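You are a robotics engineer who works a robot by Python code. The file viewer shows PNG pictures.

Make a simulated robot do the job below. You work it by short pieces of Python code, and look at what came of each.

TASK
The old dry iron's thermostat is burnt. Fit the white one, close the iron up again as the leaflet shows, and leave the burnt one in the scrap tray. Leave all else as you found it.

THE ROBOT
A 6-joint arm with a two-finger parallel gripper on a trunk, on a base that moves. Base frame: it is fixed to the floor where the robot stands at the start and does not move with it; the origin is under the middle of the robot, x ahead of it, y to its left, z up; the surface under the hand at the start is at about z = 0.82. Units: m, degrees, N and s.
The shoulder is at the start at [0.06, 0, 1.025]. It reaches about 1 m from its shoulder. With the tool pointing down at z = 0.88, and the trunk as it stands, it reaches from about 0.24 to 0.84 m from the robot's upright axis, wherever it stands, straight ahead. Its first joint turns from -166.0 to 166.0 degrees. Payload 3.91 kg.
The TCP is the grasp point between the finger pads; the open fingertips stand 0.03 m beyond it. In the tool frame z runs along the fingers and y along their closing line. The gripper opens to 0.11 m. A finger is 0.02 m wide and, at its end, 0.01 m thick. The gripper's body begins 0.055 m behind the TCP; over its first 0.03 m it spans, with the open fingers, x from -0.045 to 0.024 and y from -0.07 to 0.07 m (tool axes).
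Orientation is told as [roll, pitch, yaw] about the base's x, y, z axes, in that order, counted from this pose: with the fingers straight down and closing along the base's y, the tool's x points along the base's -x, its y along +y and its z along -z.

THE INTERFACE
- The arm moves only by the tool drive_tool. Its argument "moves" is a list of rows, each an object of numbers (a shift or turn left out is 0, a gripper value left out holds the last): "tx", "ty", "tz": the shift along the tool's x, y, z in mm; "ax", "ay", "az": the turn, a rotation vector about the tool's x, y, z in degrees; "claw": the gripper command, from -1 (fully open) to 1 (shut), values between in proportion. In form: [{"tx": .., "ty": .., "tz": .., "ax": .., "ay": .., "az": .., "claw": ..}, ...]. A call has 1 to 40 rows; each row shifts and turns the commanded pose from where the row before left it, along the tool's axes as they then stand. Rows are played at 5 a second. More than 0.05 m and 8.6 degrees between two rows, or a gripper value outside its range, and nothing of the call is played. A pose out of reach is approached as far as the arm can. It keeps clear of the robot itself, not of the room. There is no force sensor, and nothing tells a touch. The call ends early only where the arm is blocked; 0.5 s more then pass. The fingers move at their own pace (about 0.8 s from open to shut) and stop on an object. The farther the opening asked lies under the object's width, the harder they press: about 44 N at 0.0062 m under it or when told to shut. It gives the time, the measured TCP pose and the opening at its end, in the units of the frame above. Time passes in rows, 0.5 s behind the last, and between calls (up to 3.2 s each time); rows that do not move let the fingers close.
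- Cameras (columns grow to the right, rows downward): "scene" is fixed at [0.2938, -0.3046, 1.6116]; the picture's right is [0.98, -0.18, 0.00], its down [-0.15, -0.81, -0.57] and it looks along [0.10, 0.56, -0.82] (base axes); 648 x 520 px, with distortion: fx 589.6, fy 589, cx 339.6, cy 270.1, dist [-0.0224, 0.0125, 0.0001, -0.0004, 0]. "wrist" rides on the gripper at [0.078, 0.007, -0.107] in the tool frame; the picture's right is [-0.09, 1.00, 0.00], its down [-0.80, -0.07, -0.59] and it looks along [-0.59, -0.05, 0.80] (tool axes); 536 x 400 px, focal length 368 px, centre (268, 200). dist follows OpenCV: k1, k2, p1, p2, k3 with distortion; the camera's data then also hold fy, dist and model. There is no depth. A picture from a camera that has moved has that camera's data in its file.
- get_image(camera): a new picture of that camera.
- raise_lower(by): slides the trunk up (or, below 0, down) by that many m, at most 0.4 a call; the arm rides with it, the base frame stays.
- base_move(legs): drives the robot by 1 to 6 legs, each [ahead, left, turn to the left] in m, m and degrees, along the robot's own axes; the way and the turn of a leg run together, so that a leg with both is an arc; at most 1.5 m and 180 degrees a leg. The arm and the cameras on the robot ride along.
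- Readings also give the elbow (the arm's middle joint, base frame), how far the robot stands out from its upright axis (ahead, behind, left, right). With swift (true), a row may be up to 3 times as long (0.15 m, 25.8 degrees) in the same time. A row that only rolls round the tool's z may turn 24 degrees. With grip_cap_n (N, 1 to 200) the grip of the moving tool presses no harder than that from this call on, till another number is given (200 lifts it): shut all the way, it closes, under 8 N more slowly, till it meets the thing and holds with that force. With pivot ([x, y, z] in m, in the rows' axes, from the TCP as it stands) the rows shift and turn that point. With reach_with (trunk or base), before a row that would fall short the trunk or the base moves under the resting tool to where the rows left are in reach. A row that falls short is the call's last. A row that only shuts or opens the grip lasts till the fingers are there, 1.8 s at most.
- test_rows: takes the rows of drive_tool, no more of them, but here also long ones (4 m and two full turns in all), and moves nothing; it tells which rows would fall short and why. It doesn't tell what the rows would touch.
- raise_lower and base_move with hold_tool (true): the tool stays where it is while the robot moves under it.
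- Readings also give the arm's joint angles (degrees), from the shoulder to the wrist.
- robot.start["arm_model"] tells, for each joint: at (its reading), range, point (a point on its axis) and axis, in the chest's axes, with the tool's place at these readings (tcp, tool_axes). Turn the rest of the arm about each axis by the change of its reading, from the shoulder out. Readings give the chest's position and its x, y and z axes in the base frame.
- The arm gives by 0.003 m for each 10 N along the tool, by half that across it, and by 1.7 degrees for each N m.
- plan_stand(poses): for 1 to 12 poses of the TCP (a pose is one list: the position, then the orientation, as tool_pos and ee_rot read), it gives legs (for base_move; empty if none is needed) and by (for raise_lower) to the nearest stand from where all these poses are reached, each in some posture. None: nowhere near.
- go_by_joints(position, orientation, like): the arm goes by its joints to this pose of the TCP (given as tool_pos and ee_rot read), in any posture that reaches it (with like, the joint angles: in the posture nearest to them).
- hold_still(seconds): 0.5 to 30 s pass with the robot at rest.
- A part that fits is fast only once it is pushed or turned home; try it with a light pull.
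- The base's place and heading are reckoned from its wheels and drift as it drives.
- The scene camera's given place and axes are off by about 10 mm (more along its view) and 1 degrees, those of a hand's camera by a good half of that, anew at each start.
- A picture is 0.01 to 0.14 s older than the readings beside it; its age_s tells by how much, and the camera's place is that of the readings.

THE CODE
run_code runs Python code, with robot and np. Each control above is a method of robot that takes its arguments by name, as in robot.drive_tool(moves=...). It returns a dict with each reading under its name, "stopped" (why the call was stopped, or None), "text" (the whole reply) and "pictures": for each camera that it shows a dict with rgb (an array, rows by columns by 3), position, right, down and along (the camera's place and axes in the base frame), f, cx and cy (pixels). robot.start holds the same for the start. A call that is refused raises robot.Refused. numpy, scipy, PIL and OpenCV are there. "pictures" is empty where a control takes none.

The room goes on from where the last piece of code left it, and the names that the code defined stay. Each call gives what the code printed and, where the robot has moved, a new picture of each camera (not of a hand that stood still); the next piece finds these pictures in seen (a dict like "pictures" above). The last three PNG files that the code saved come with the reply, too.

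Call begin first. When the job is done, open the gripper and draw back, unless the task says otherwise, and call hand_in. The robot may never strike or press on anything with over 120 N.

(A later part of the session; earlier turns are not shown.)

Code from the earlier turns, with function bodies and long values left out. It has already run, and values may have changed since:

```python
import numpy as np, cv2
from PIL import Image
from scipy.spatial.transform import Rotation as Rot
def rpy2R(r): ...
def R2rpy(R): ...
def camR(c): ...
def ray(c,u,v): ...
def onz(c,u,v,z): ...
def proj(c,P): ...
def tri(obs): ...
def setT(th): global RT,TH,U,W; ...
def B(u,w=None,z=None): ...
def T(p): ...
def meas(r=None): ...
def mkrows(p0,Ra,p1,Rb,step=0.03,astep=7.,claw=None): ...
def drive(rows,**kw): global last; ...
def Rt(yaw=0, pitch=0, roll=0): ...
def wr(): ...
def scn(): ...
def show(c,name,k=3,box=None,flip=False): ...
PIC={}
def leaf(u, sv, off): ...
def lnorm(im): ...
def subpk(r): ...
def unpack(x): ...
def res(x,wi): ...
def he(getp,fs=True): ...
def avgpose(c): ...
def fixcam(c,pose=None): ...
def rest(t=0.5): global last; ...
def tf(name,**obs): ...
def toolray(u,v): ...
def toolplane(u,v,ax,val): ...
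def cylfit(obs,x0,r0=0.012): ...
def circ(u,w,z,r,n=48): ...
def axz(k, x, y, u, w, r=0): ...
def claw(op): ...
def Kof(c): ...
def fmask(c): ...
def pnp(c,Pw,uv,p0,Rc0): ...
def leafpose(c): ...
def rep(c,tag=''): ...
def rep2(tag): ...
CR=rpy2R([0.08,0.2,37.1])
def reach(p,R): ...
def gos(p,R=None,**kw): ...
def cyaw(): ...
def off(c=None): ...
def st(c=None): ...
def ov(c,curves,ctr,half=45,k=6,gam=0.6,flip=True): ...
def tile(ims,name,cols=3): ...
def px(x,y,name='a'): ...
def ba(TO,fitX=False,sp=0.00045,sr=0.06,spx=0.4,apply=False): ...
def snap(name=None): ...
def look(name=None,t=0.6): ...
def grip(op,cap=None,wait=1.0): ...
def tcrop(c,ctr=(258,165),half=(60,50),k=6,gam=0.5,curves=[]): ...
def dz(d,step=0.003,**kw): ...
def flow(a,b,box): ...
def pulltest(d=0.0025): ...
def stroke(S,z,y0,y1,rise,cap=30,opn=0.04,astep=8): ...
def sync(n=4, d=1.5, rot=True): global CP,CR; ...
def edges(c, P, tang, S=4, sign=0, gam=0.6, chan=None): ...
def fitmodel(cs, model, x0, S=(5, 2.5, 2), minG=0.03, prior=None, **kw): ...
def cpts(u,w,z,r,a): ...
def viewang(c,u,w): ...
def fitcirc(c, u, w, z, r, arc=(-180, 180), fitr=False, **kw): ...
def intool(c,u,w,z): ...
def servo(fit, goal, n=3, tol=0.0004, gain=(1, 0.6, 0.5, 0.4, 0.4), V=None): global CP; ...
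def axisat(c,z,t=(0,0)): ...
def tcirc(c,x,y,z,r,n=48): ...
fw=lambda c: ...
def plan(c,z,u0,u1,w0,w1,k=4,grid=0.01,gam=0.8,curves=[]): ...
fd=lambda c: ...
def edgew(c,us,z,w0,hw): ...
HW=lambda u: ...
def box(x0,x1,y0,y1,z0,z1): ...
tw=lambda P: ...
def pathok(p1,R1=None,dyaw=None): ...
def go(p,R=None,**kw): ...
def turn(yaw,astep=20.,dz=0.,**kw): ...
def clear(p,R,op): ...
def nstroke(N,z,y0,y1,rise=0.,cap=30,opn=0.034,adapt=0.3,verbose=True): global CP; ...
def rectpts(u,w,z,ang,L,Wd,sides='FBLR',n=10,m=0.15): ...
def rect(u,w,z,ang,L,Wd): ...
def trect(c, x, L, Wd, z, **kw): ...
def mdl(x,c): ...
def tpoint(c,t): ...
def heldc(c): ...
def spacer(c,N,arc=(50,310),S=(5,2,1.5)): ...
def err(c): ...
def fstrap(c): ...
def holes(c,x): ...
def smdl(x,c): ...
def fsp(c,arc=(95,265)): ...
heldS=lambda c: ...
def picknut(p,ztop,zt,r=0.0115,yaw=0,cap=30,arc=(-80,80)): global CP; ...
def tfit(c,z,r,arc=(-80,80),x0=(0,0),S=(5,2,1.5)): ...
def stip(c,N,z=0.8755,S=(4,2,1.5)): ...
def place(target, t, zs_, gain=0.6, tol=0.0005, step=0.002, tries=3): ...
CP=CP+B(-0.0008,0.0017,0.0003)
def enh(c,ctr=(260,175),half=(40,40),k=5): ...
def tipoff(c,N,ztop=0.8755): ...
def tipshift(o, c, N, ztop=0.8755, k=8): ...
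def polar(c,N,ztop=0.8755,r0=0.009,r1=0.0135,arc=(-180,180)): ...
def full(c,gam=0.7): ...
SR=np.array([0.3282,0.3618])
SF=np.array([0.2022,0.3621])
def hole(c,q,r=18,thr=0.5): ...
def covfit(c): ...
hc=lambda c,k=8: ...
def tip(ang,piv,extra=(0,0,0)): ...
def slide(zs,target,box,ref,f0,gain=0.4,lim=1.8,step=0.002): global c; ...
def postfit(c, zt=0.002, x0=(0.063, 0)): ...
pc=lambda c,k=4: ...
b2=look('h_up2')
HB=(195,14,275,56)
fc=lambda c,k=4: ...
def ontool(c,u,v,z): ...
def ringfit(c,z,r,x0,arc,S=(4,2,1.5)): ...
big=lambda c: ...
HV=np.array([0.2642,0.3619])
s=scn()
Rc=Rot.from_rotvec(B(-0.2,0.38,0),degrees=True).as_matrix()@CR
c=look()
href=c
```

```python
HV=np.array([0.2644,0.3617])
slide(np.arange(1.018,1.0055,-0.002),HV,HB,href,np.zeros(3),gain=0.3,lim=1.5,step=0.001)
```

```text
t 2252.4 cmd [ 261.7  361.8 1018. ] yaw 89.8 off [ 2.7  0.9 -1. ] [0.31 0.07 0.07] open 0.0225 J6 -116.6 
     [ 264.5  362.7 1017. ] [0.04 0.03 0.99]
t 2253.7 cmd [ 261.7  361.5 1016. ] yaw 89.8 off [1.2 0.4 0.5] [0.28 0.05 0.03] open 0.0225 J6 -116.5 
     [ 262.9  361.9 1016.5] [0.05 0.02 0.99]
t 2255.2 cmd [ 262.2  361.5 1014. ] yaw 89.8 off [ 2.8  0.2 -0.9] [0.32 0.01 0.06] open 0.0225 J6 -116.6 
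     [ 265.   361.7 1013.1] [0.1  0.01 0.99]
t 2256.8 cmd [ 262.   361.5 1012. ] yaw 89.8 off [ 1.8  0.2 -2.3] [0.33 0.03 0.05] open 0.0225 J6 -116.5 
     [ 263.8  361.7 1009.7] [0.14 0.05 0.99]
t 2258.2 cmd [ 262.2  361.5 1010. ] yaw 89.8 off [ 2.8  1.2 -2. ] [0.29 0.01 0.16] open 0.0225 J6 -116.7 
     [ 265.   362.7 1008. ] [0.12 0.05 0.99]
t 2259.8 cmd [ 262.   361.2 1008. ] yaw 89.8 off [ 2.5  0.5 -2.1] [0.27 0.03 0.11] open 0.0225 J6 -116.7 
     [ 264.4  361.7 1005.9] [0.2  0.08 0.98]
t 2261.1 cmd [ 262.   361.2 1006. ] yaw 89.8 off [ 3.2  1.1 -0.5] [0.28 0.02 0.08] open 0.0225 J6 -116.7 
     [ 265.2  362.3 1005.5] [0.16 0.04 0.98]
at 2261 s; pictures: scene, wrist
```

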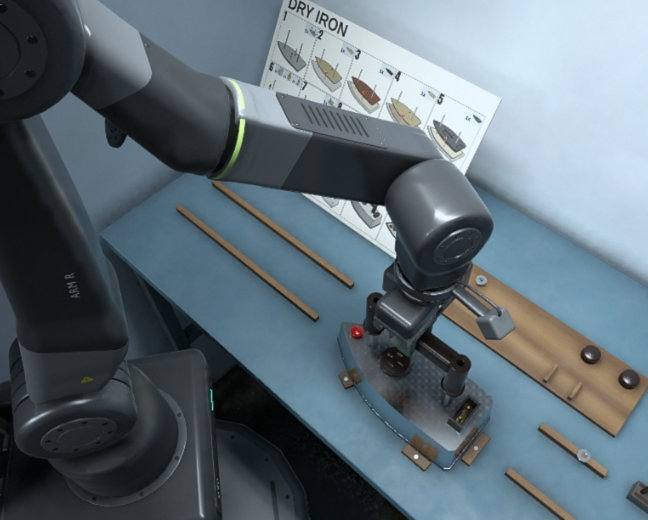

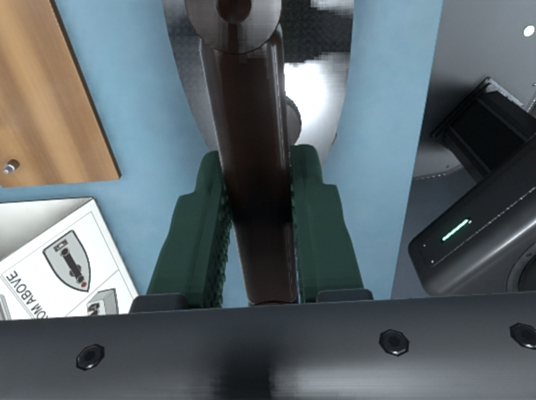

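```python
for z in list(np.arange(1.002,0.9535,-0.004))+[0.952,0.950,0.9485]:
    if not slide([z],HV,HB,c,np.zeros(3),gain=0.3,lim=1.5): break
```

```text
t 2262.6 cmd [ 261.7  361.  1002. ] yaw 89.8 off [ 2.6  0.  -0.8] [0.3  0.05 0.04] open 0.0225 J6 -116.7 
     [ 264.3  361.  1001.2] [0.12 0.04 0.99]
t 2264.0 cmd [261.8 361.2 998. ] yaw 89.8 off [ 1.1  0.9 -1.5] [0.31 0.04 0.17] open 0.0225 J6 -116.6 
     [262.8 362.1 996.5] [-0.04 -0.04  0.99]
t 2265.4 cmd [262.2 361.1 994. ] yaw 89.8 off [ 2.2  1.2 -1.5] [0.21 0.1  0.15] open 0.0225 J6 -116.7 
     [264.4 362.3 992.5] [0.03 0.03 1.  ]
t 2266.9 cmd [262.2 360.9 990. ] yaw 89.8 off [ 1.2  1.6 -1.5] [0.26 0.05 0.05] open 0.0225 J6 -116.6 
     [263.4 362.5 988.5] [ 0.05 -0.01  0.99]
t 2268.4 cmd [262.5 360.7 986. ] yaw 89.8 off [1.5 0.  0.2] [0.28 0.05 0.05] open 0.0225 J6 -116.7 
     [264.1 360.7 986.2] [ 0.03 -0.02  1.  ]
t 2270.0 cmd [262.6 361.  982. ] yaw 89.8 off [ 1.2  1.  -1.2] [0.31 0.02 0.03] open 0.0225 J6 -116.6 
     [263.8 361.9 980.8] [-0.02  0.02  1.  ]
t 2271.5 cmd [262.8 360.9 978. ] yaw 89.8 off [ 1.3  0.7 -2.1] [0.28 0.04 0.07] open 0.0225 J6 -116.7 
     [264.1 361.6 975.9] [-0.   -0.04  1.  ]
t 2272.9 cmd [262.9 360.9 974. ] yaw 89.8 off [ 0.9  0.8 -1.6] [0.3  0.01 0.1 ] open 0.0225 J6 -116.7 
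     [263.8 361.7 972.4] [-0.01  0.01  1.  ]
t 2274.4 cmd [263.1 360.9 970. ] yaw 89.8 off [ 2.2  0.4 -0.6] [0.29 0.25 0.1 ] open 0.0225 J6 -117.1 
     [265.3 361.3 969.4] [ 0.03 -0.03  1.  ]
t 2275.8 cmd [262.8 361.  966. ] yaw 89.8 off [2.7 1.  0.7] [0.35 0.13 0.19] open 0.0225 J6 -117.1 
     [265.5 362.1 966.7] [0.02 0.11 0.99]
t 2277.4 cmd [262.5 360.9 962. ] yaw 89.8 off [ 2.1  0.8 -1. ] [0.25 0.14 0.05] open 0.0225 J6 -116.8 
     [264.5 361.7 961. ] [0.04 0.28 0.99]
t 2279.1 cmd [262.4 360.9 958. ] yaw 89.8 off [ 1.5  1.  -0.8] [0.31 0.13 0.09] open 0.0225 J6 -116.7 
     [263.9 361.9 957.2] [0.05 0.49 0.96]
contact?
at 2279 s; pictures: scene, wrist
```

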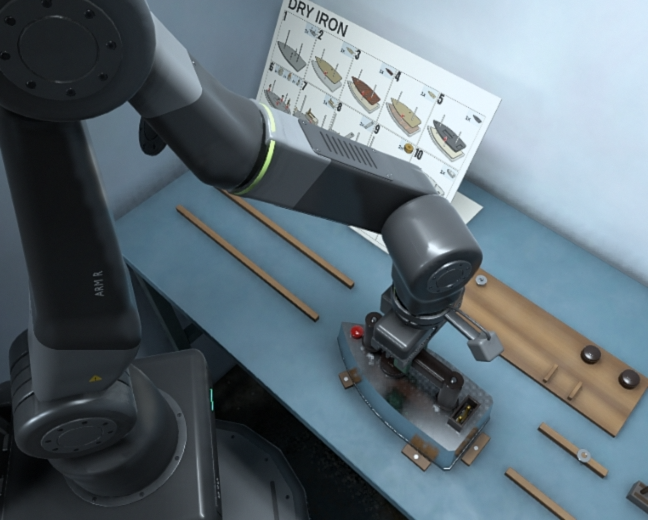

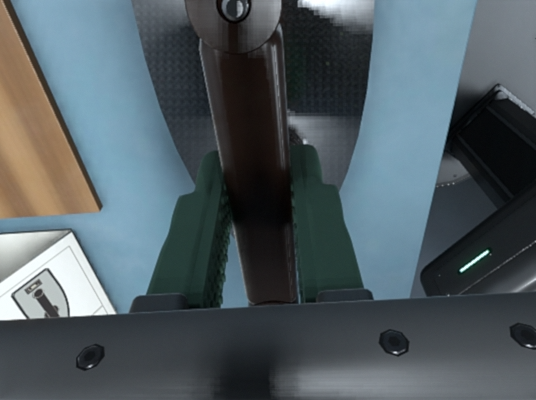

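```python
HB2=(192,32,280,58)
for z in [0.955,0.9525,0.9505,0.949]:
    if not slide([z],HV,HB2,c,np.zeros(3),gain=0.3,lim=1.2,step=0.0015): break
tile([pc(PIC['h_grip']),pc(c)],'a.png',2)
```

```text
t 2280.5 cmd [262.6 360.9 955. ] yaw 89.8 off [ 1.2  0.6 -0. ] [0.28 0.12 0.03] open 0.0225 J6 -116.7 
     [263.8 361.5 955. ] [-0.02 -0.01  1.  ]
t 2281.8 cmd [262.8 360.9 952.5] yaw 89.8 off [ 1.3  0.3 -0.1] [0.31 0.05 0.09] open 0.0225 J6 -116.7 
     [264.1 361.3 952.4] [0.   0.01 1.  ]
t 2283.0 cmd [262.9 361.1 950.5] yaw 89.8 off [ 2.3  1.3 -0.6] [ 0.28 -0.13  0.13] open 0.0225 J6 -116.7 
     [265.2 362.4 949.9] [-0. -0.  1.]
t 2284.2 cmd [262.6 360.9 949. ] yaw 89.8 off [2.1 0.9 0.6] [ 0.32 -0.22  0.16] open 0.0225 J6 -116.7 
     [264.7 361.7 949.6] [ 0.   -0.01  0.99]
at 2284 s; pictures: scene, wrist, a.png
```

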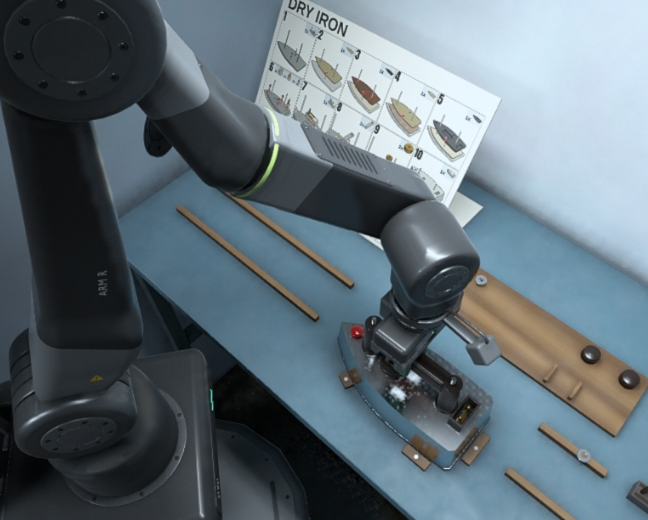

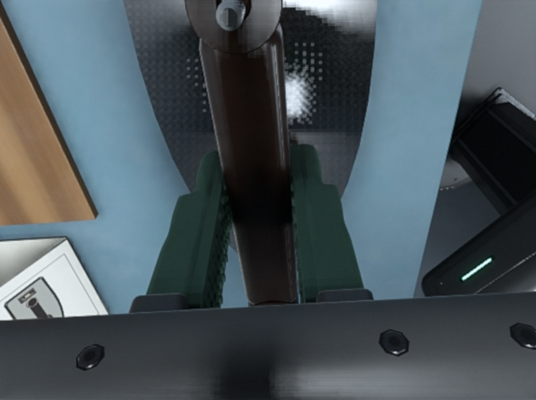

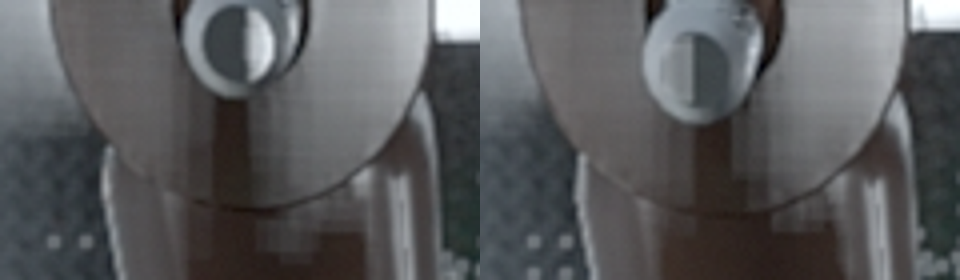

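```python
dz(0.002); gos(CP+B(-0.0009,0,0)); c=look(); i1=pc(c); gos(np.r_[CP[:2],0.948],step=0.0015); c=look(); i2=pc(c)
dz(0.0015); rest(0.5); grip(0.05,30,1.0); c=look(); i3=pc(c)
dz(0.02,step=0.004); gos(B(0.265,0.362,1.01),Rt(90),step=0.01); c=look()
tile([pc(PIC['h_grip']),i1,i2,i3],'a.png',2)
```

```text
t 2285.5 cmd [261.7 360.9 951. ] yaw 89.8 off [ 2.7 -0.1 -0.1] [0.34 0.05 0.13] open 0.0225 J6 -117.0 
t 2287.0 cmd [261.7 360.9 948. ] yaw 89.8 off [2.  1.1 2.5] [ 0.24 -0.29  0.14] open 0.0225 J6 -116.5 
t 2290.2 cmd [261.7 360.9 949.5] yaw 89.8 off [ 2.3  0.5 -0.8] [ 0.25 -0.27  0.02] open 0.0503 J6 -116.2 
t 2293.8 cmd [ 265.  362. 1010.] yaw 90.0 off [ 1.   1.2 -0.8] [-0.02  0.13 -0.14] open 0.0503 J6 -116.5
at 2294 s; pictures: scene, wrist, a.png
```

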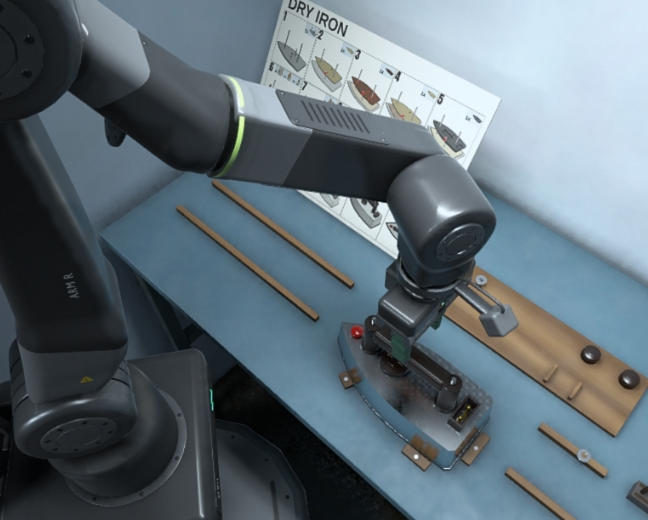

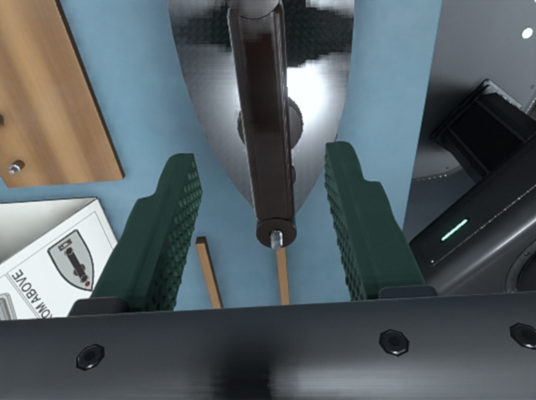

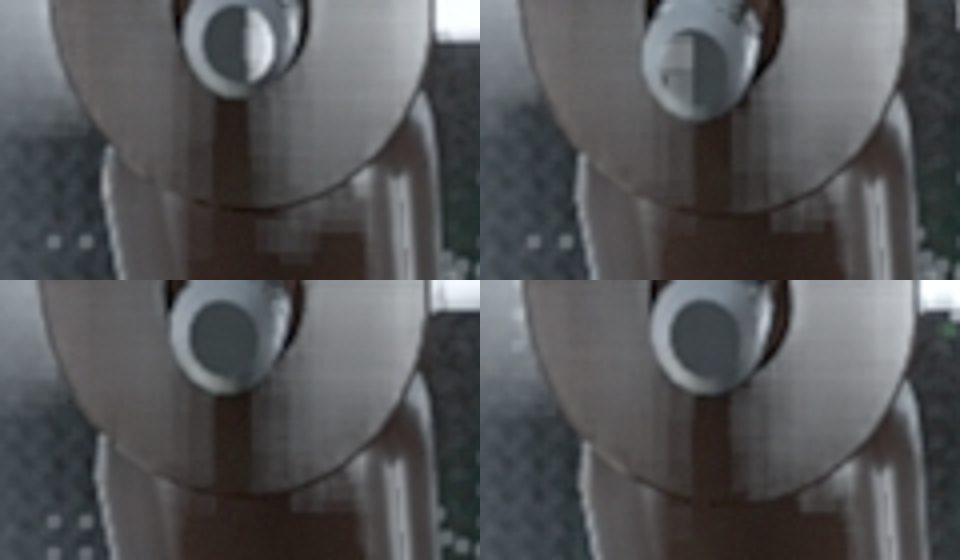

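```python
V={}
gos(B(*SF,1.001),step=0.012); V['F90']=look(); turn(0); V['F0']=look(); turn(-90); V['F-90']=look()
gos(B(*SR,1.001),step=0.015); V['R-90']=look(); turn(0); V['R0']=look(); turn(90); V['R90']=look()
ims=[]
for k,c in V.items():
    S=SR if k[0]=='R' else SF
    ims.append(ov(c,[circ(*S,0.960,0.0018),circ(*S,0.9485,0.0125),B(*S,0.960)[None]],B(*S,0.953),(36,36),6,0.6))
tile(ims,'a.png',3)
```

```text
t 2296.0 cmd [ 202.2  362.1 1001. ] yaw 90.0 off [ 2.1 -0.   0.2] [ 0.01 -0.    0.34] open 0.0503 J6 -107.8 
t 2298.0 cmd [ 202.2  362.1 1001. ] yaw -0.0 off [ 1.7  0.4 -1.2] [-0.1  -0.07  0.16] open 0.0503 J6 -17.5 
t 2299.9 cmd [ 202.2  362.1 1001. ] yaw -90.0 off [ 1.1  2.6 -1.8] [ 0.   -0.15  0.19] open 0.0503 J6 72.5 
t 2302.9 cmd [ 328.2  361.8 1001. ] yaw -90.0 off [-0.1  0.9 -0.7] [-0.01 -0.08  0.2 ] open 0.0503 J6 55.7 
t 2304.9 cmd [ 328.2  361.8 1001. ] yaw -0.0 off [ 1.3  0.6 -0.8] [0.2  0.   0.22] open 0.0503 J6 -34.6 
t 2306.9 cmd [ 328.2  361.8 1001. ] yaw 90.0 off [ 1.8  1.4 -1.1] [ 0.29 -0.27  0.31] open 0.0503 J6 -124.4
at 2307 s; pictures: scene, wrist, a.png
```

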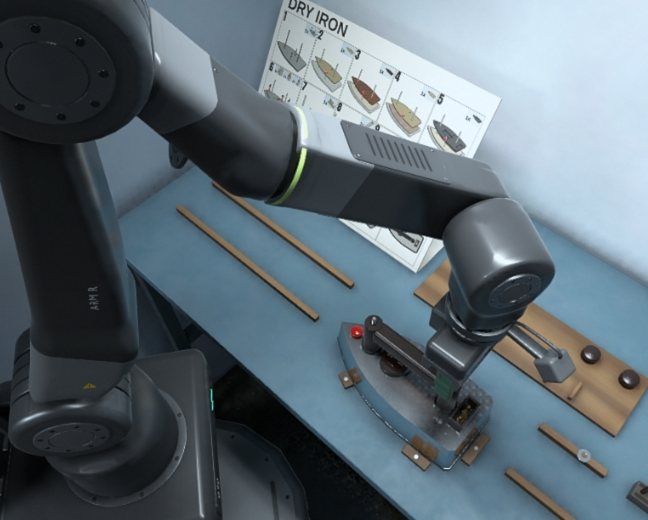

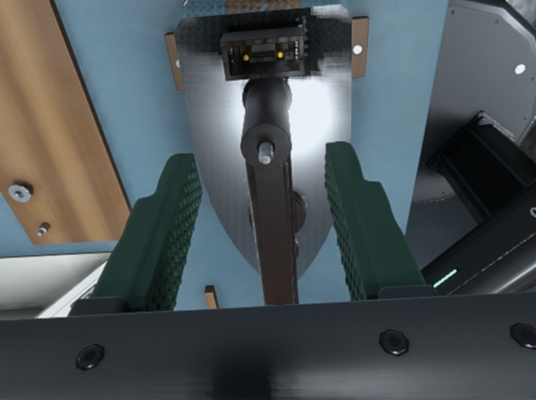

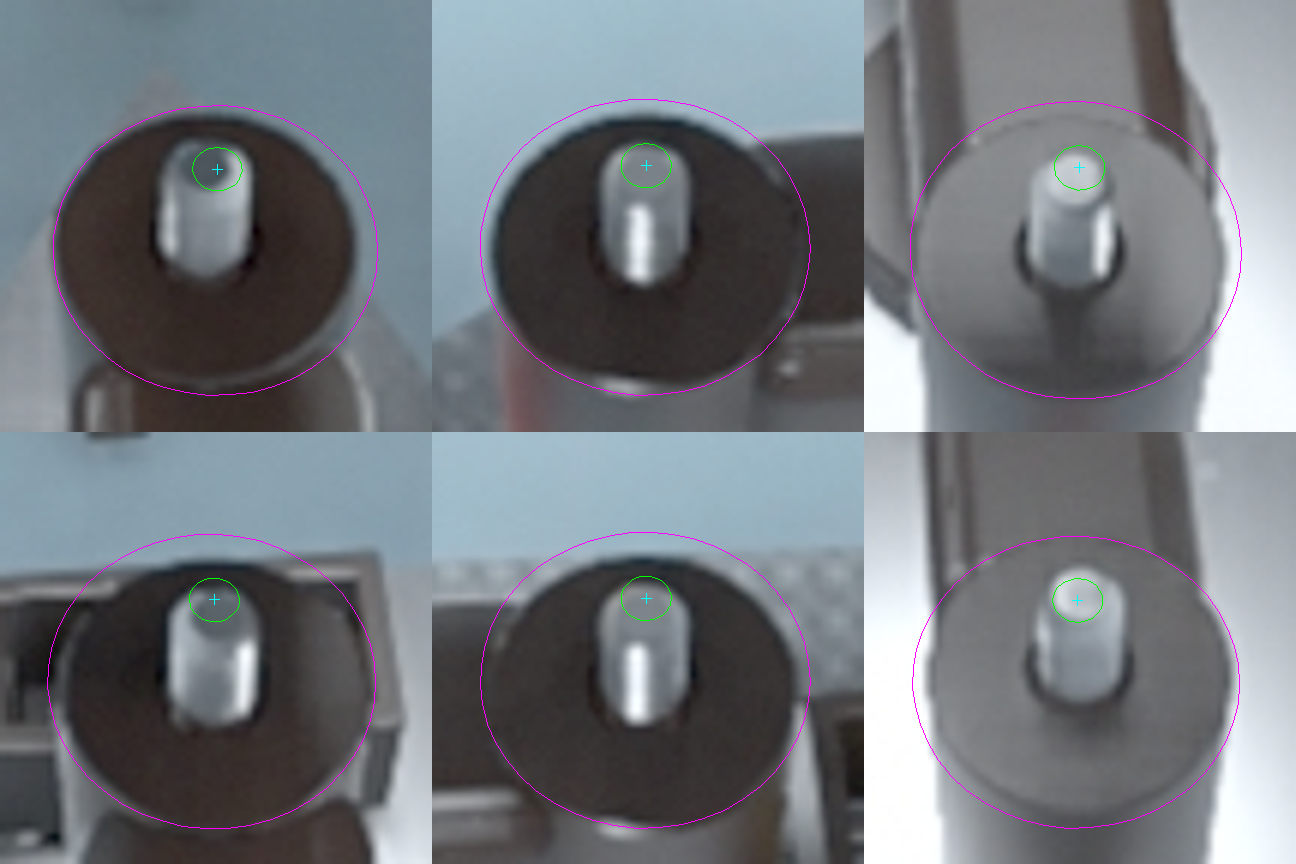

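```python
SF=np.array([0.2018,0.3618]); SR=np.array([0.3277,0.3617])
WR=np.array([0.5015,0.446])
grip(0.028,8,0.6); gos(B(0.40,0.41,1.005),step=0.025); gos(B(*WR,1.0),step=0.025); gos(B(*WR,0.895),step=0.015); gos(B(*WR,0.885),step=0.004); sync(3); gos(B(*WR,0.875),Rt(90),step=0.003)
fw=lambda c:fitcirc(c,*WR,0.834,0.009,arc=(-180,180),S=(5,2,1.5))[0]
c,e=servo(fw,lambda c:axisat(c,0.834),n=3,tol=0.0005,gain=(.7,.5,.4,.4)); x=fw(c); print(x); st(c)
tile([ov(c,[circ(*x,0.834,0.009),circ(*x,0.834,0.00375)],(260,160),(55,50),7,0.8)],'a.png',1)
```

```text
sync [2.1 1.2 0.2] sd [0.2 0.2 0.3] [ 0.   -0.11  0.29]
  err [ 0.59 -0.78] z 875.1
  err [0.06 0.22] z 875.2
[0.5018 0.4459]
t 2322.2 cmd [501.9 445.5 875. ] yaw 90.0 off [-0.3  0.2  0.2] [ 0.04 -0.1   0.28] open 0.0284 J6 -133.5
at 2322 s; pictures: scene, wrist, a.png
```

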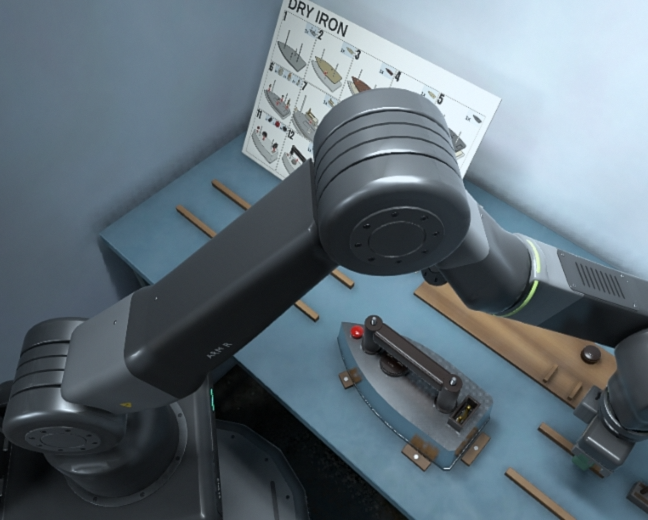

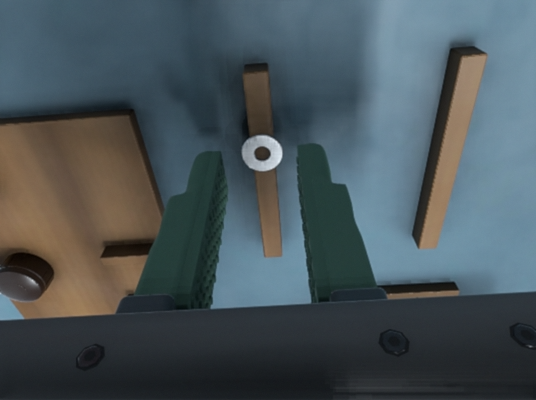

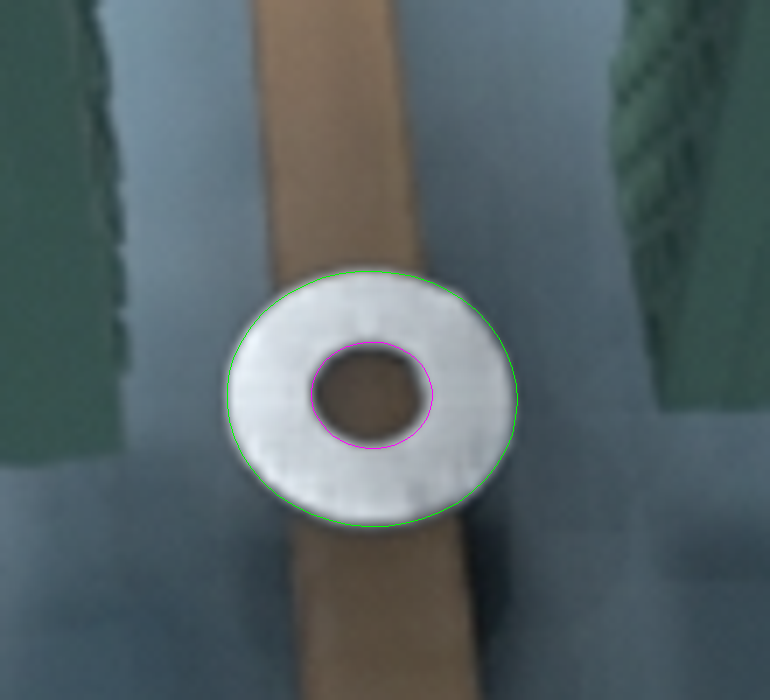

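```python
WR=x
c=place(WR,[0,0,0.028],[0.866,0.8608],tol=0.0008,tries=2)
if abs(c['p'][2]-0.8608)>0.0007: dz(-0.8*(c['p'][2]-0.8608)); c=look()
print(np.round((fw(c)-axisat(c,0.834))*1000,2))
print(grip(0,8,1.6)); a=look(); dz(0.006,step=0.002); b=look(); dz(0.02,step=0.004); b=look('w1_held')
zw=a['p'][2]-0.834; print(zw,tfit(a,zw,0.009,arc=(-180,180)),tfit(b,zw,0.009,arc=(-180,180)))
tile([tcrop(k,(260,160),(45,40),5,0.8) for k in (c,a,b)],'a.png',3)
```

```text
t 2322.8 cmd [501.9 445.5 875. ] yaw 90.0 off [-0.3  0.2  0.2] [ 0.05 -0.1   0.27] open 0.0284 J6 -133.5 
t 2324.7 cmd [502.  445.6 866. ] yaw 90.0 off [-0.9 -0.3  0.1] [ 0.03 -0.06  0.25] open 0.0284 J6 -133.5 
   e [0.67 0.56]
t 2326.2 cmd [502.4 445.9 860.8] yaw 90.0 off [-0.8  0.1  0.8] [ 0.   -0.1   0.29] open 0.0284 J6 -133.5 
   e [ 0.18 -0.13]
t 2327.3 cmd [502.4 445.9 860.1] yaw 90.0 off [-0.9  0.5  0.3] [ 0.   -0.15  0.24] open 0.0284 J6 -133.5 
[0.49 0.12]
0.0162
t 2331.8 cmd [502.4 445.9 860.1] yaw 90.0 off [-0.9  0.4  0.8] [-0.04 -0.04 -0.12] open 0.0162 J6 -133.2 
t 2333.3 cmd [502.4 445.9 866.1] yaw 90.0 off [-0.2  0.7 -0.5] [-0.01 -0.02 -0.11] open 0.0162 J6 -133.2 
t 2335.4 cmd [502.4 445.9 886.1] yaw 90.0 off [-0.   0.6  1.6] [ 0.03 -0.01 -0.1 ] open 0.0162 J6 -133.1 
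0.026929223848720096 (array([-0.0002, -0.0005]), (72, 0.39)) (array([-0.0002, -0.0003]), (72, 0.3))
at 2335 s; pictures: scene, wrist, a.png
```

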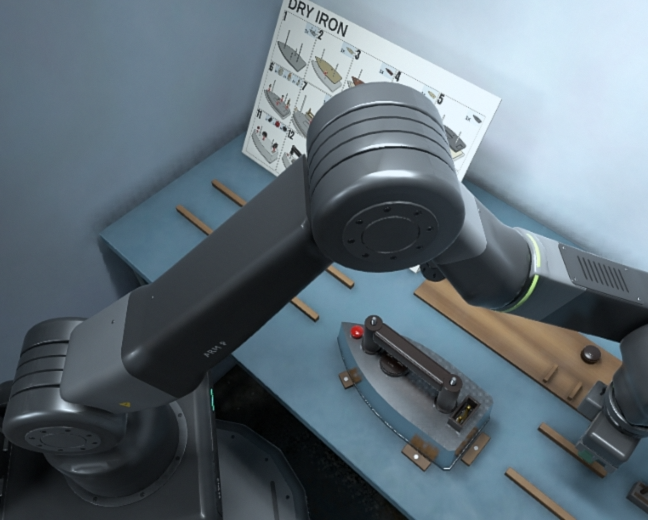

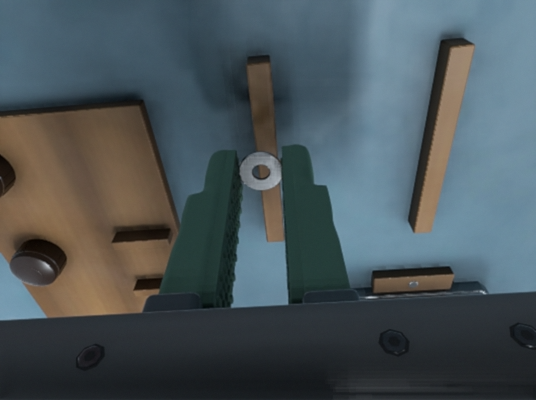

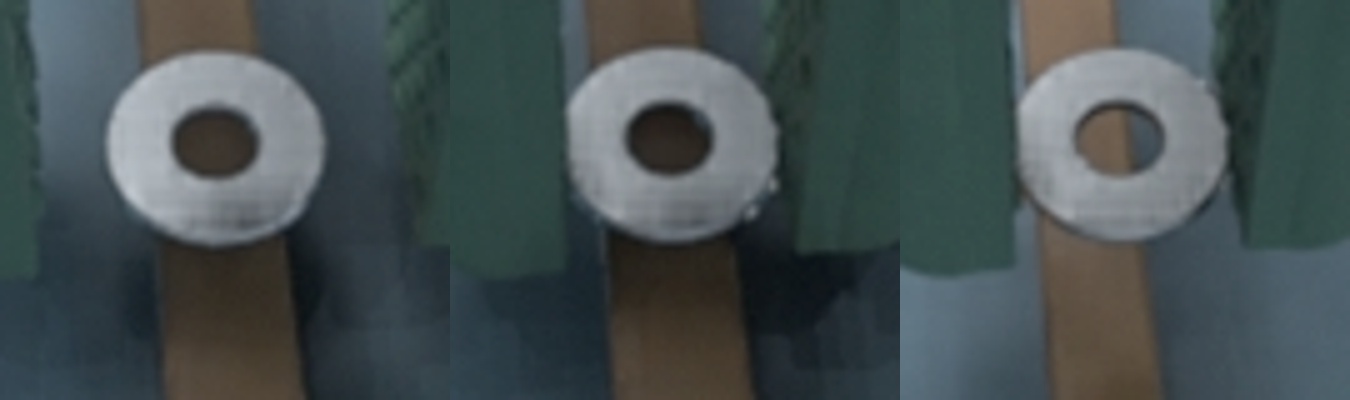

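```python
zw=0.0267; xw=tfit(b,zw,0.009,arc=(-180,180))[0]; print(xw)
gos(np.r_[CP[:2],1.01],step=0.012); gos(B(*SR,1.01),step=0.015); gos(B(*SR,1.002),step=0.003)
c=place(SR,[*xw,zw],[0.996,0.991],tol=0.0005)
wv=lambda c,S,k=7:ov(c,[circ(*S,0.960,0.0018),circ(*S,0.9485,0.0118),circ(*tpoint(c,[*xw,zw]),0.00375)],(260,160),(40,40),k,0.7)
tile([wv(c,SR)],'a.png',1)
```

```text
[-0.0001 -0.0003]
t 2342.7 cmd [ 327.7  361.7 1002. ] yaw 90.0 off [-0.5 -0.8  0.5] [ 0.04 -0.05 -0.08] open 0.0162 J6 -123.9 
t 2344.5 cmd [328. 362. 996.] yaw 90.0 off [-0.4 -0.2  0.2] [ 0.01 -0.07 -0.04] open 0.0162 J6 -123.9 
   e [ 0.08 -0.4 ]
t 2345.9 cmd [328.1 361.8 991. ] yaw 90.0 off [-1.1 -0.3  0.1] [-0.01 -0.08 -0.08] open 0.0162 J6 -123.9 
   e [ 0.78 -0.03]
t 2347.9 cmd [328.5 361.8 991. ] yaw 90.0 off [ 0.9  0.3 -0.2] [-0.01 -0.09 -0.12] open 0.0162 J6 -124.0 
   e [-1.74 -0.65]
t 2349.6 cmd [327.5 361.4 991. ] yaw 90.0 off [0.4 0.8 0.7] [-0.03 -0.07 -0.07] open 0.0162 J6 -123.8 
   e [-0.16 -0.75]
t 2351.2 cmd [327.4 360.9 991. ] yaw 90.0 off [-0.2 -0.1  0.7] [ 0.03 -0.1  -0.09] open 0.0162 J6 -123.9 
   e [0.56 0.57]
at 2351 s; pictures: scene, wrist, a.png
```

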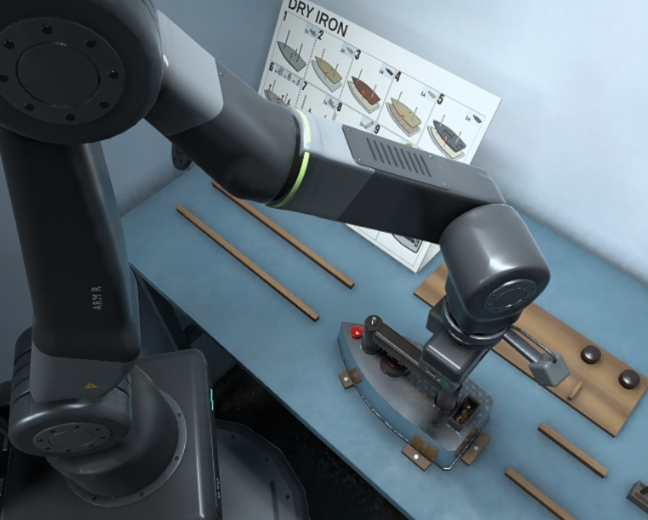

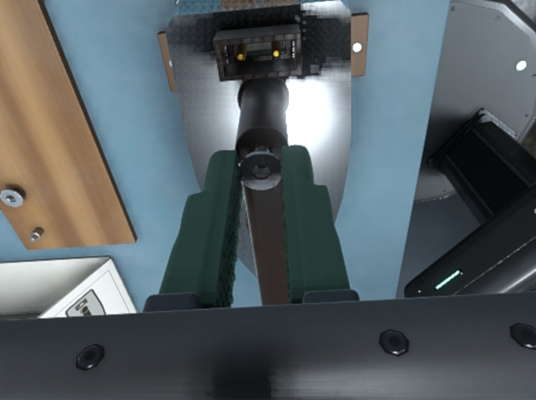

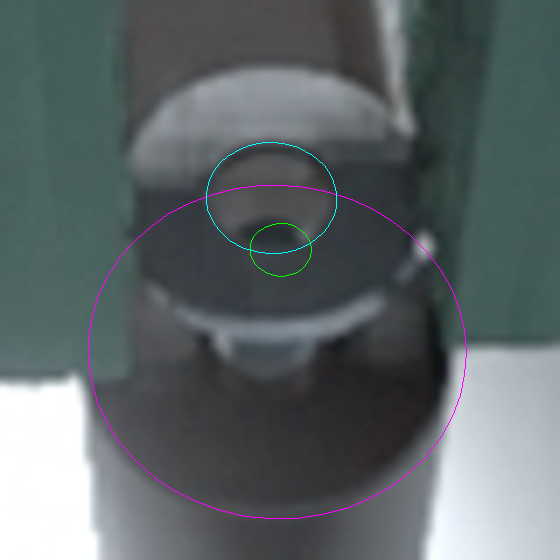

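```python
gos(CP+B(0.0005,0.0002,-0.002),step=0.001); c=look(); i1=wv(c,SR); gos(CP+B(0,0,-0.002),step=0.001); c=look(); 
tile([i1,wv(c,SR)],'a.png',2)
```

```text
t 2352.5 cmd [327.9 361.1 989. ] yaw 90.0 off [0.3 0.5 1. ] [ 0.04 -0.1  -0.08] open 0.0162 J6 -123.9 
t 2354.0 cmd [327.9 361.1 987. ] yaw 90.0 off [-0.1  0.3  0.9] [-0.01 -0.03 -0.13] open 0.0162 J6 -124.0
at 2354 s; pictures: scene, wrist, a.png
```

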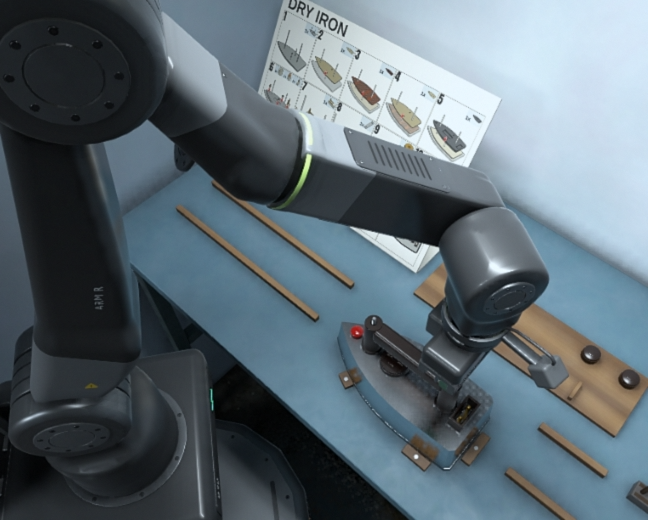

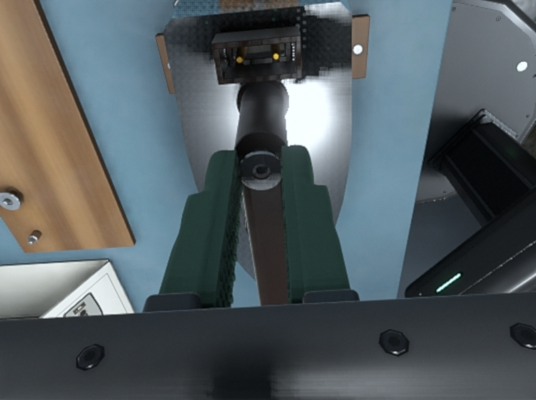

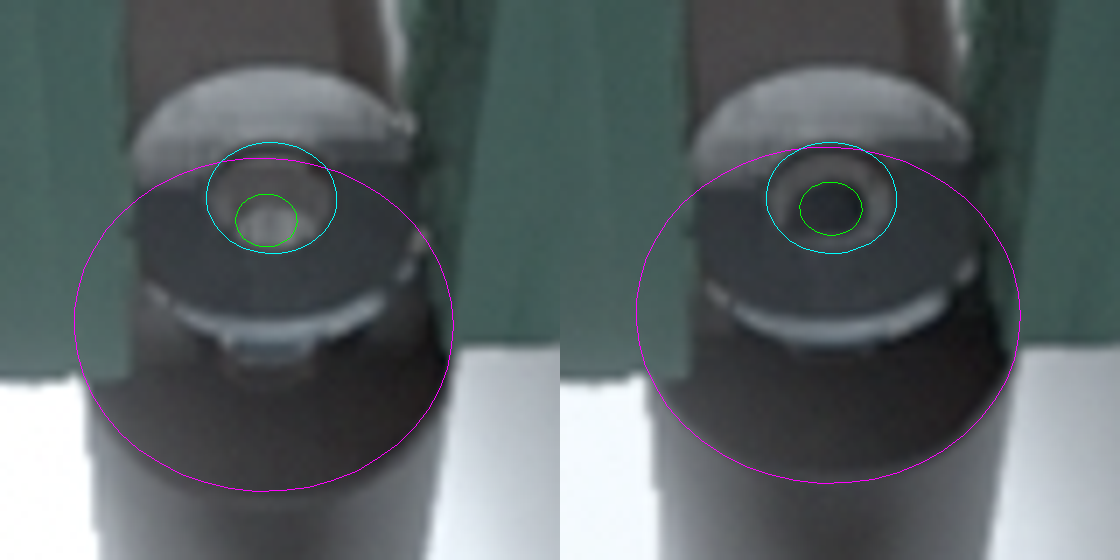

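```python
ims=[]; tg=T(c['p'])[:2]*0.5+0.5*(SR-(tpoint(c,[*xw,zw])[:2]-T(c['p'])[:2]))
for z in (0.984,0.981,0.9787):
    e=tg-T(c['p'])[:2]; gos(CP+B(*(0.4*e),0)+[0,0,z-CP[2]],step=0.001); c=look(); ims.append(wv(c,SR,6))
tile(ims,'a.png',3)
```

```text
t 2355.6 cmd [327.9 361.1 984. ] yaw 90.0 off [ 0.   0.9 -0. ] [ 0.01 -0.08 -0.11] open 0.0162 J6 -123.9 
t 2357.2 cmd [327.8 360.9 981. ] yaw 90.0 off [0.8 0.2 1.4] [ 0.   -0.07 -0.09] open 0.0162 J6 -124.0 
t 2358.9 cmd [327.5 361.  978.7] yaw 90.0 off [-0.4  0.5  0.5] [ 0.01 -0.12 -0.11] open 0.0162 J6 -123.7
at 2359 s; pictures: scene, wrist, a.png
```

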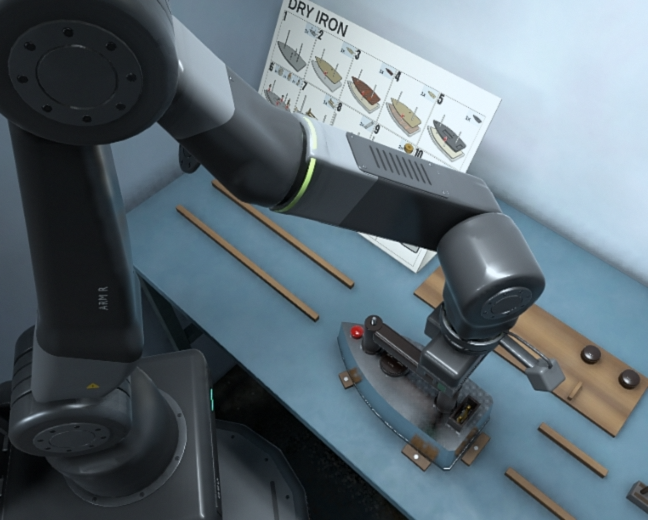

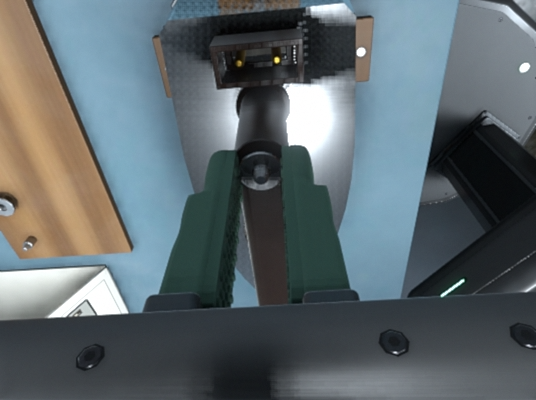

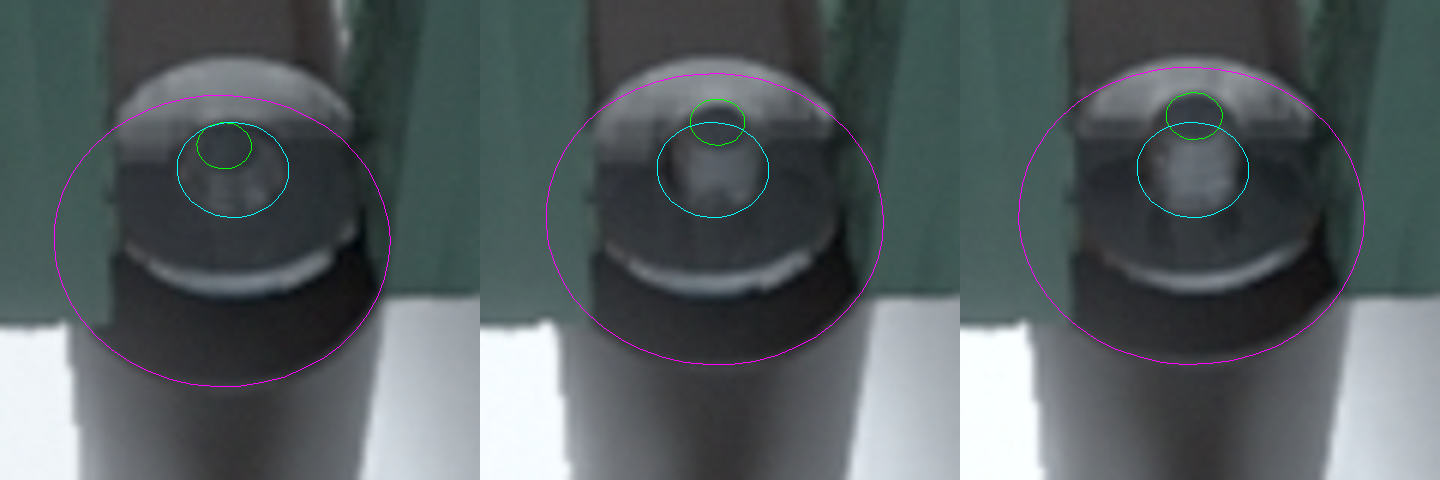

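```python
grip(0.03,8,1.0); c=look(); dz(0.006,step=0.002); gos(B(*SR,0.9997),step=0.004); grip(0.042,8,0.5); c90=look('wR90b'); turn(0); c0=look('wR0b')
wo=lambda c,S,k=6:ov(c,[],B(*S,0.952),(36,36),k,0.6)
tile([wo(PIC['wR90'],SR),wo(PIC['wR0'],SR),wo(c90,SR),wo(c0,SR)],'a.png',2)
```

```text
t 2361.2 cmd [327.5 361.  978.7] yaw 90.0 off [-0.6  0.5  0.5] [-0.02 -0.11 -0.11] open 0.0305 J6 -123.8 
t 2365.3 cmd [327.7 361.7 999.7] yaw 90.0 off [-1.5 -0.5  0.1] [-0.01 -0.07 -0.04] open 0.0424 J6 -123.7 
t 2367.4 cmd [327.7 361.7 999.7] yaw -0.0 off [-0.9 -0.3  0.2] [ 0.48 -0.01 -0.07] open 0.0424 J6 -34.2
at 2367 s; pictures: scene, wrist, a.png
```

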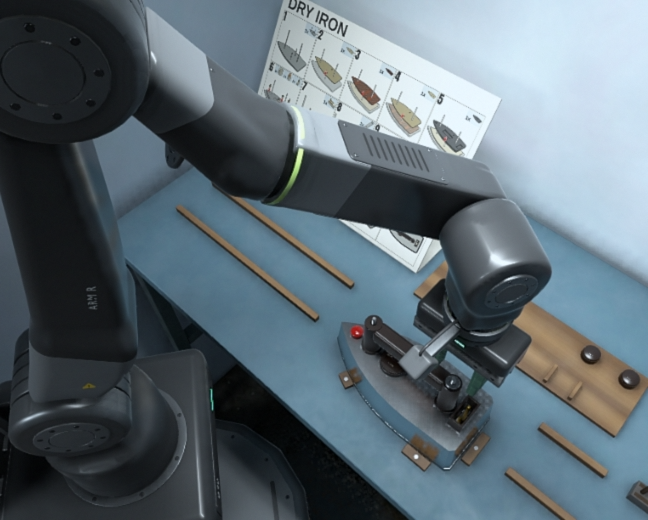

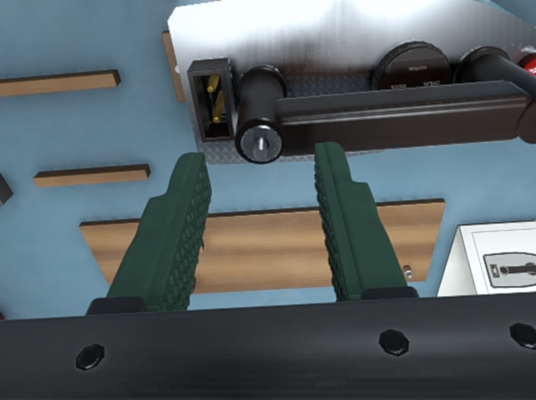

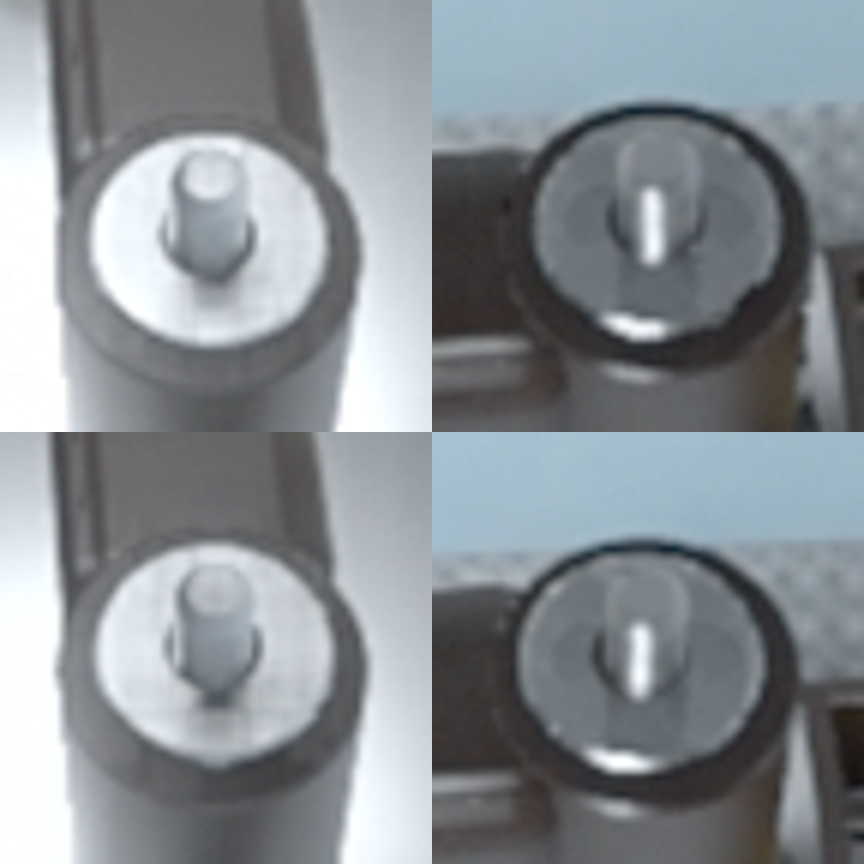

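```python
WP=np.array([0.2410,0.5858])
grip(0.026,8,0.5); gos(B(*SR,1.005),step=0.004); gos(B(0.27,0.50,1.0),step=0.025); gos(B(*WP,0.98),step=0.02); gos(B(*WP,0.90),step=0.015); gos(B(*WP,0.892),step=0.004); sync(3); gos(B(*WP,0.883),Rt(0),step=0.003)
fw=lambda c:fitcirc(c,*WP,0.8385,0.009,arc=(-180,180),S=(5,2,1.5))[0]
c,e=servo(fw,lambda c:axisat(c,0.8385),n=3,tol=0.0005,gain=(.7,.5,.4,.4)); x=fw(c); print(x); st(c)
tile([ov(c,[circ(*x,0.8385,0.009),circ(*x,0.8385,0.00375)],(260,160),(55,50),7,0.8)],'a.png',1)
```

```text
sync [-0.3 -1.2  1. ] sd [0.1 0.3 0.5] [ 0.   -0.21 -0.22]
  err [-0.46 -0.83] z 883.3
  err [-0.05 -0.44] z 882.9
[0.2417 0.5856]
t 2385.4 cmd [240.7 585.2 883. ] yaw -0.0 off [ 1.   0.7 -0.1] [ 0.13 -0.11  0.14] open 0.0267 J6 -14.5
at 2385 s; pictures: scene, wrist, a.png
```

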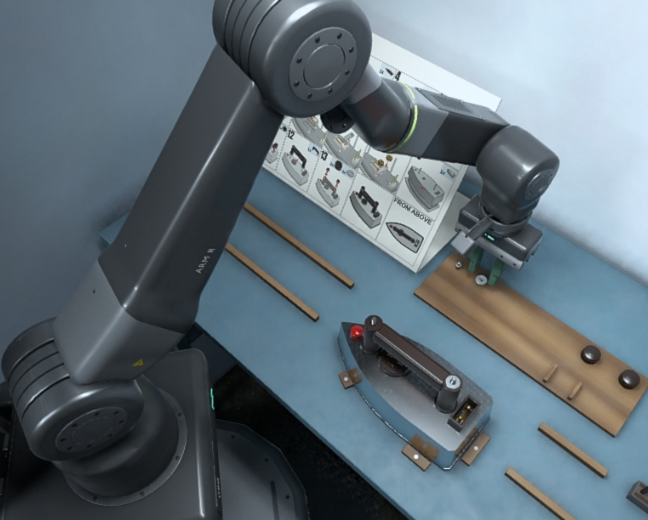

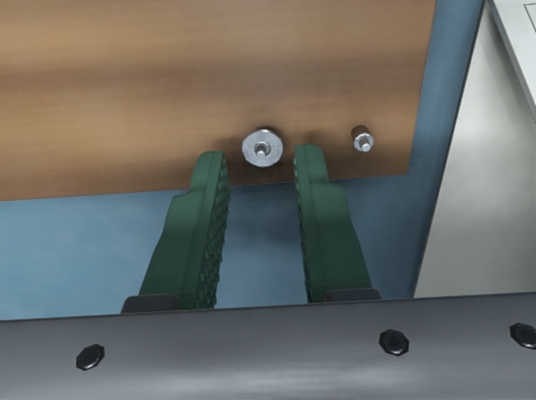

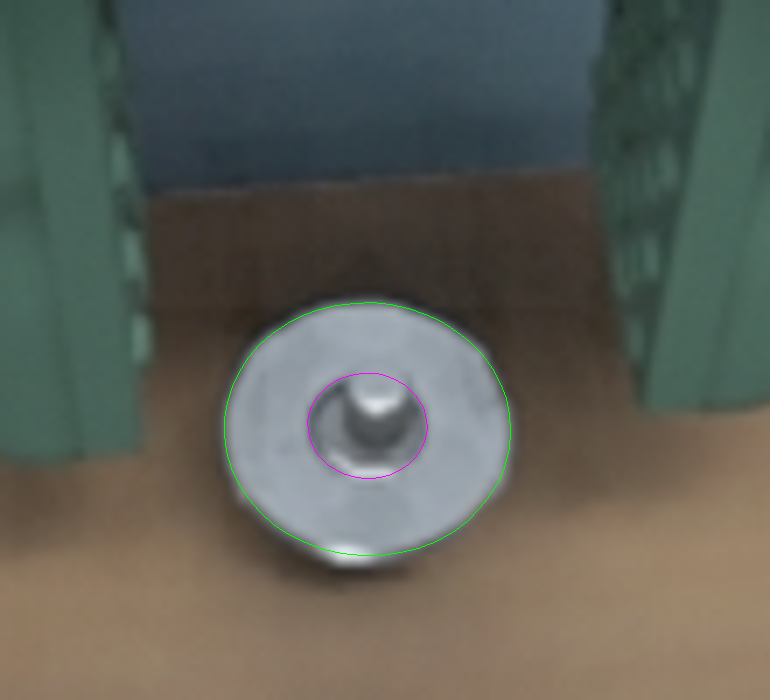

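```python
WP=x+[0.0003,0]
c=place(WP,[0,0,0.028],[0.872,0.8655],tol=0.0008,tries=2)
if abs(c['p'][2]-0.8655)>0.0007: dz(-0.8*(c['p'][2]-0.8655)); c=look()
print(np.round((fw(c)-axisat(c,0.8385))*1000,2))
print(grip(0,8,1.6)); a=look(); dz(0.004,step=0.001); dz(0.006,step=0.002); b=look(); dz(0.016,step=0.004); b=look('w2_held')
zw=a['p'][2]-0.8385; print(zw,tfit(a,zw,0.009,arc=(-180,180)),tfit(b,zw,0.009,arc=(-180,180)))
tile([tcrop(k,(260,160),(45,40),5,0.8) for k in (c,a,b)],'a.png',3)
```

```text
t 2386.0 cmd [240.7 585.2 883. ] yaw -0.0 off [ 1.   0.7 -0.1] [ 0.13 -0.11  0.14] open 0.0267 J6 -14.5 
t 2388.1 cmd [240.8 585.  872. ] yaw -0.0 off [0.7 0.6 1.3] [ 0.15 -0.08  0.15] open 0.0267 J6 -14.5 
   e [ 0.38 -0.1 ]
t 2389.7 cmd [241.1 584.9 865.5] yaw -0.0 off [0.1 1.3 0.2] [ 0.09 -0.07  0.15] open 0.0267 J6 -14.5 
   e [ 0.81 -0.67]
t 2391.4 cmd [241.6 584.5 865.5] yaw -0.0 off [ 1.2  0.9 -1.6] [ 0.13 -0.04  0.17] open 0.0267 J6 -14.6 
   e [-0.8   0.15]
t 2392.7 cmd [241.6 584.5 866.8] yaw -0.0 off [ 0.8  1.4 -0.3] [ 0.08 -0.01  0.13] open 0.0267 J6 -14.6 
[-1.37 -0.33]
0.0163
t 2396.8 cmd [241.6 584.5 866.8] yaw -0.0 off [ 1.4  1.7 -0.3] [0.03 0.23 0.16] open 0.0163 J6 -14.9 
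t 2399.3 cmd [241.6 584.5 876.8] yaw -0.0 off [ 0.2  1.9 -1. ] [-0.03  0.18  0.17] open 0.0163 J6 -14.8 
t 2401.1 cmd [241.6 584.5 892.8] yaw -0.0 off [1.5 1.3 0.3] [0.02 0.16 0.19] open 0.0163 J6 -14.8 
0.027977254254754058 (array([ 0.    , -0.0003]), (72, 0.31)) (array([ 0.    , -0.0004]), (72, 0.33))
at 2401 s; pictures: scene, wrist, a.png
```

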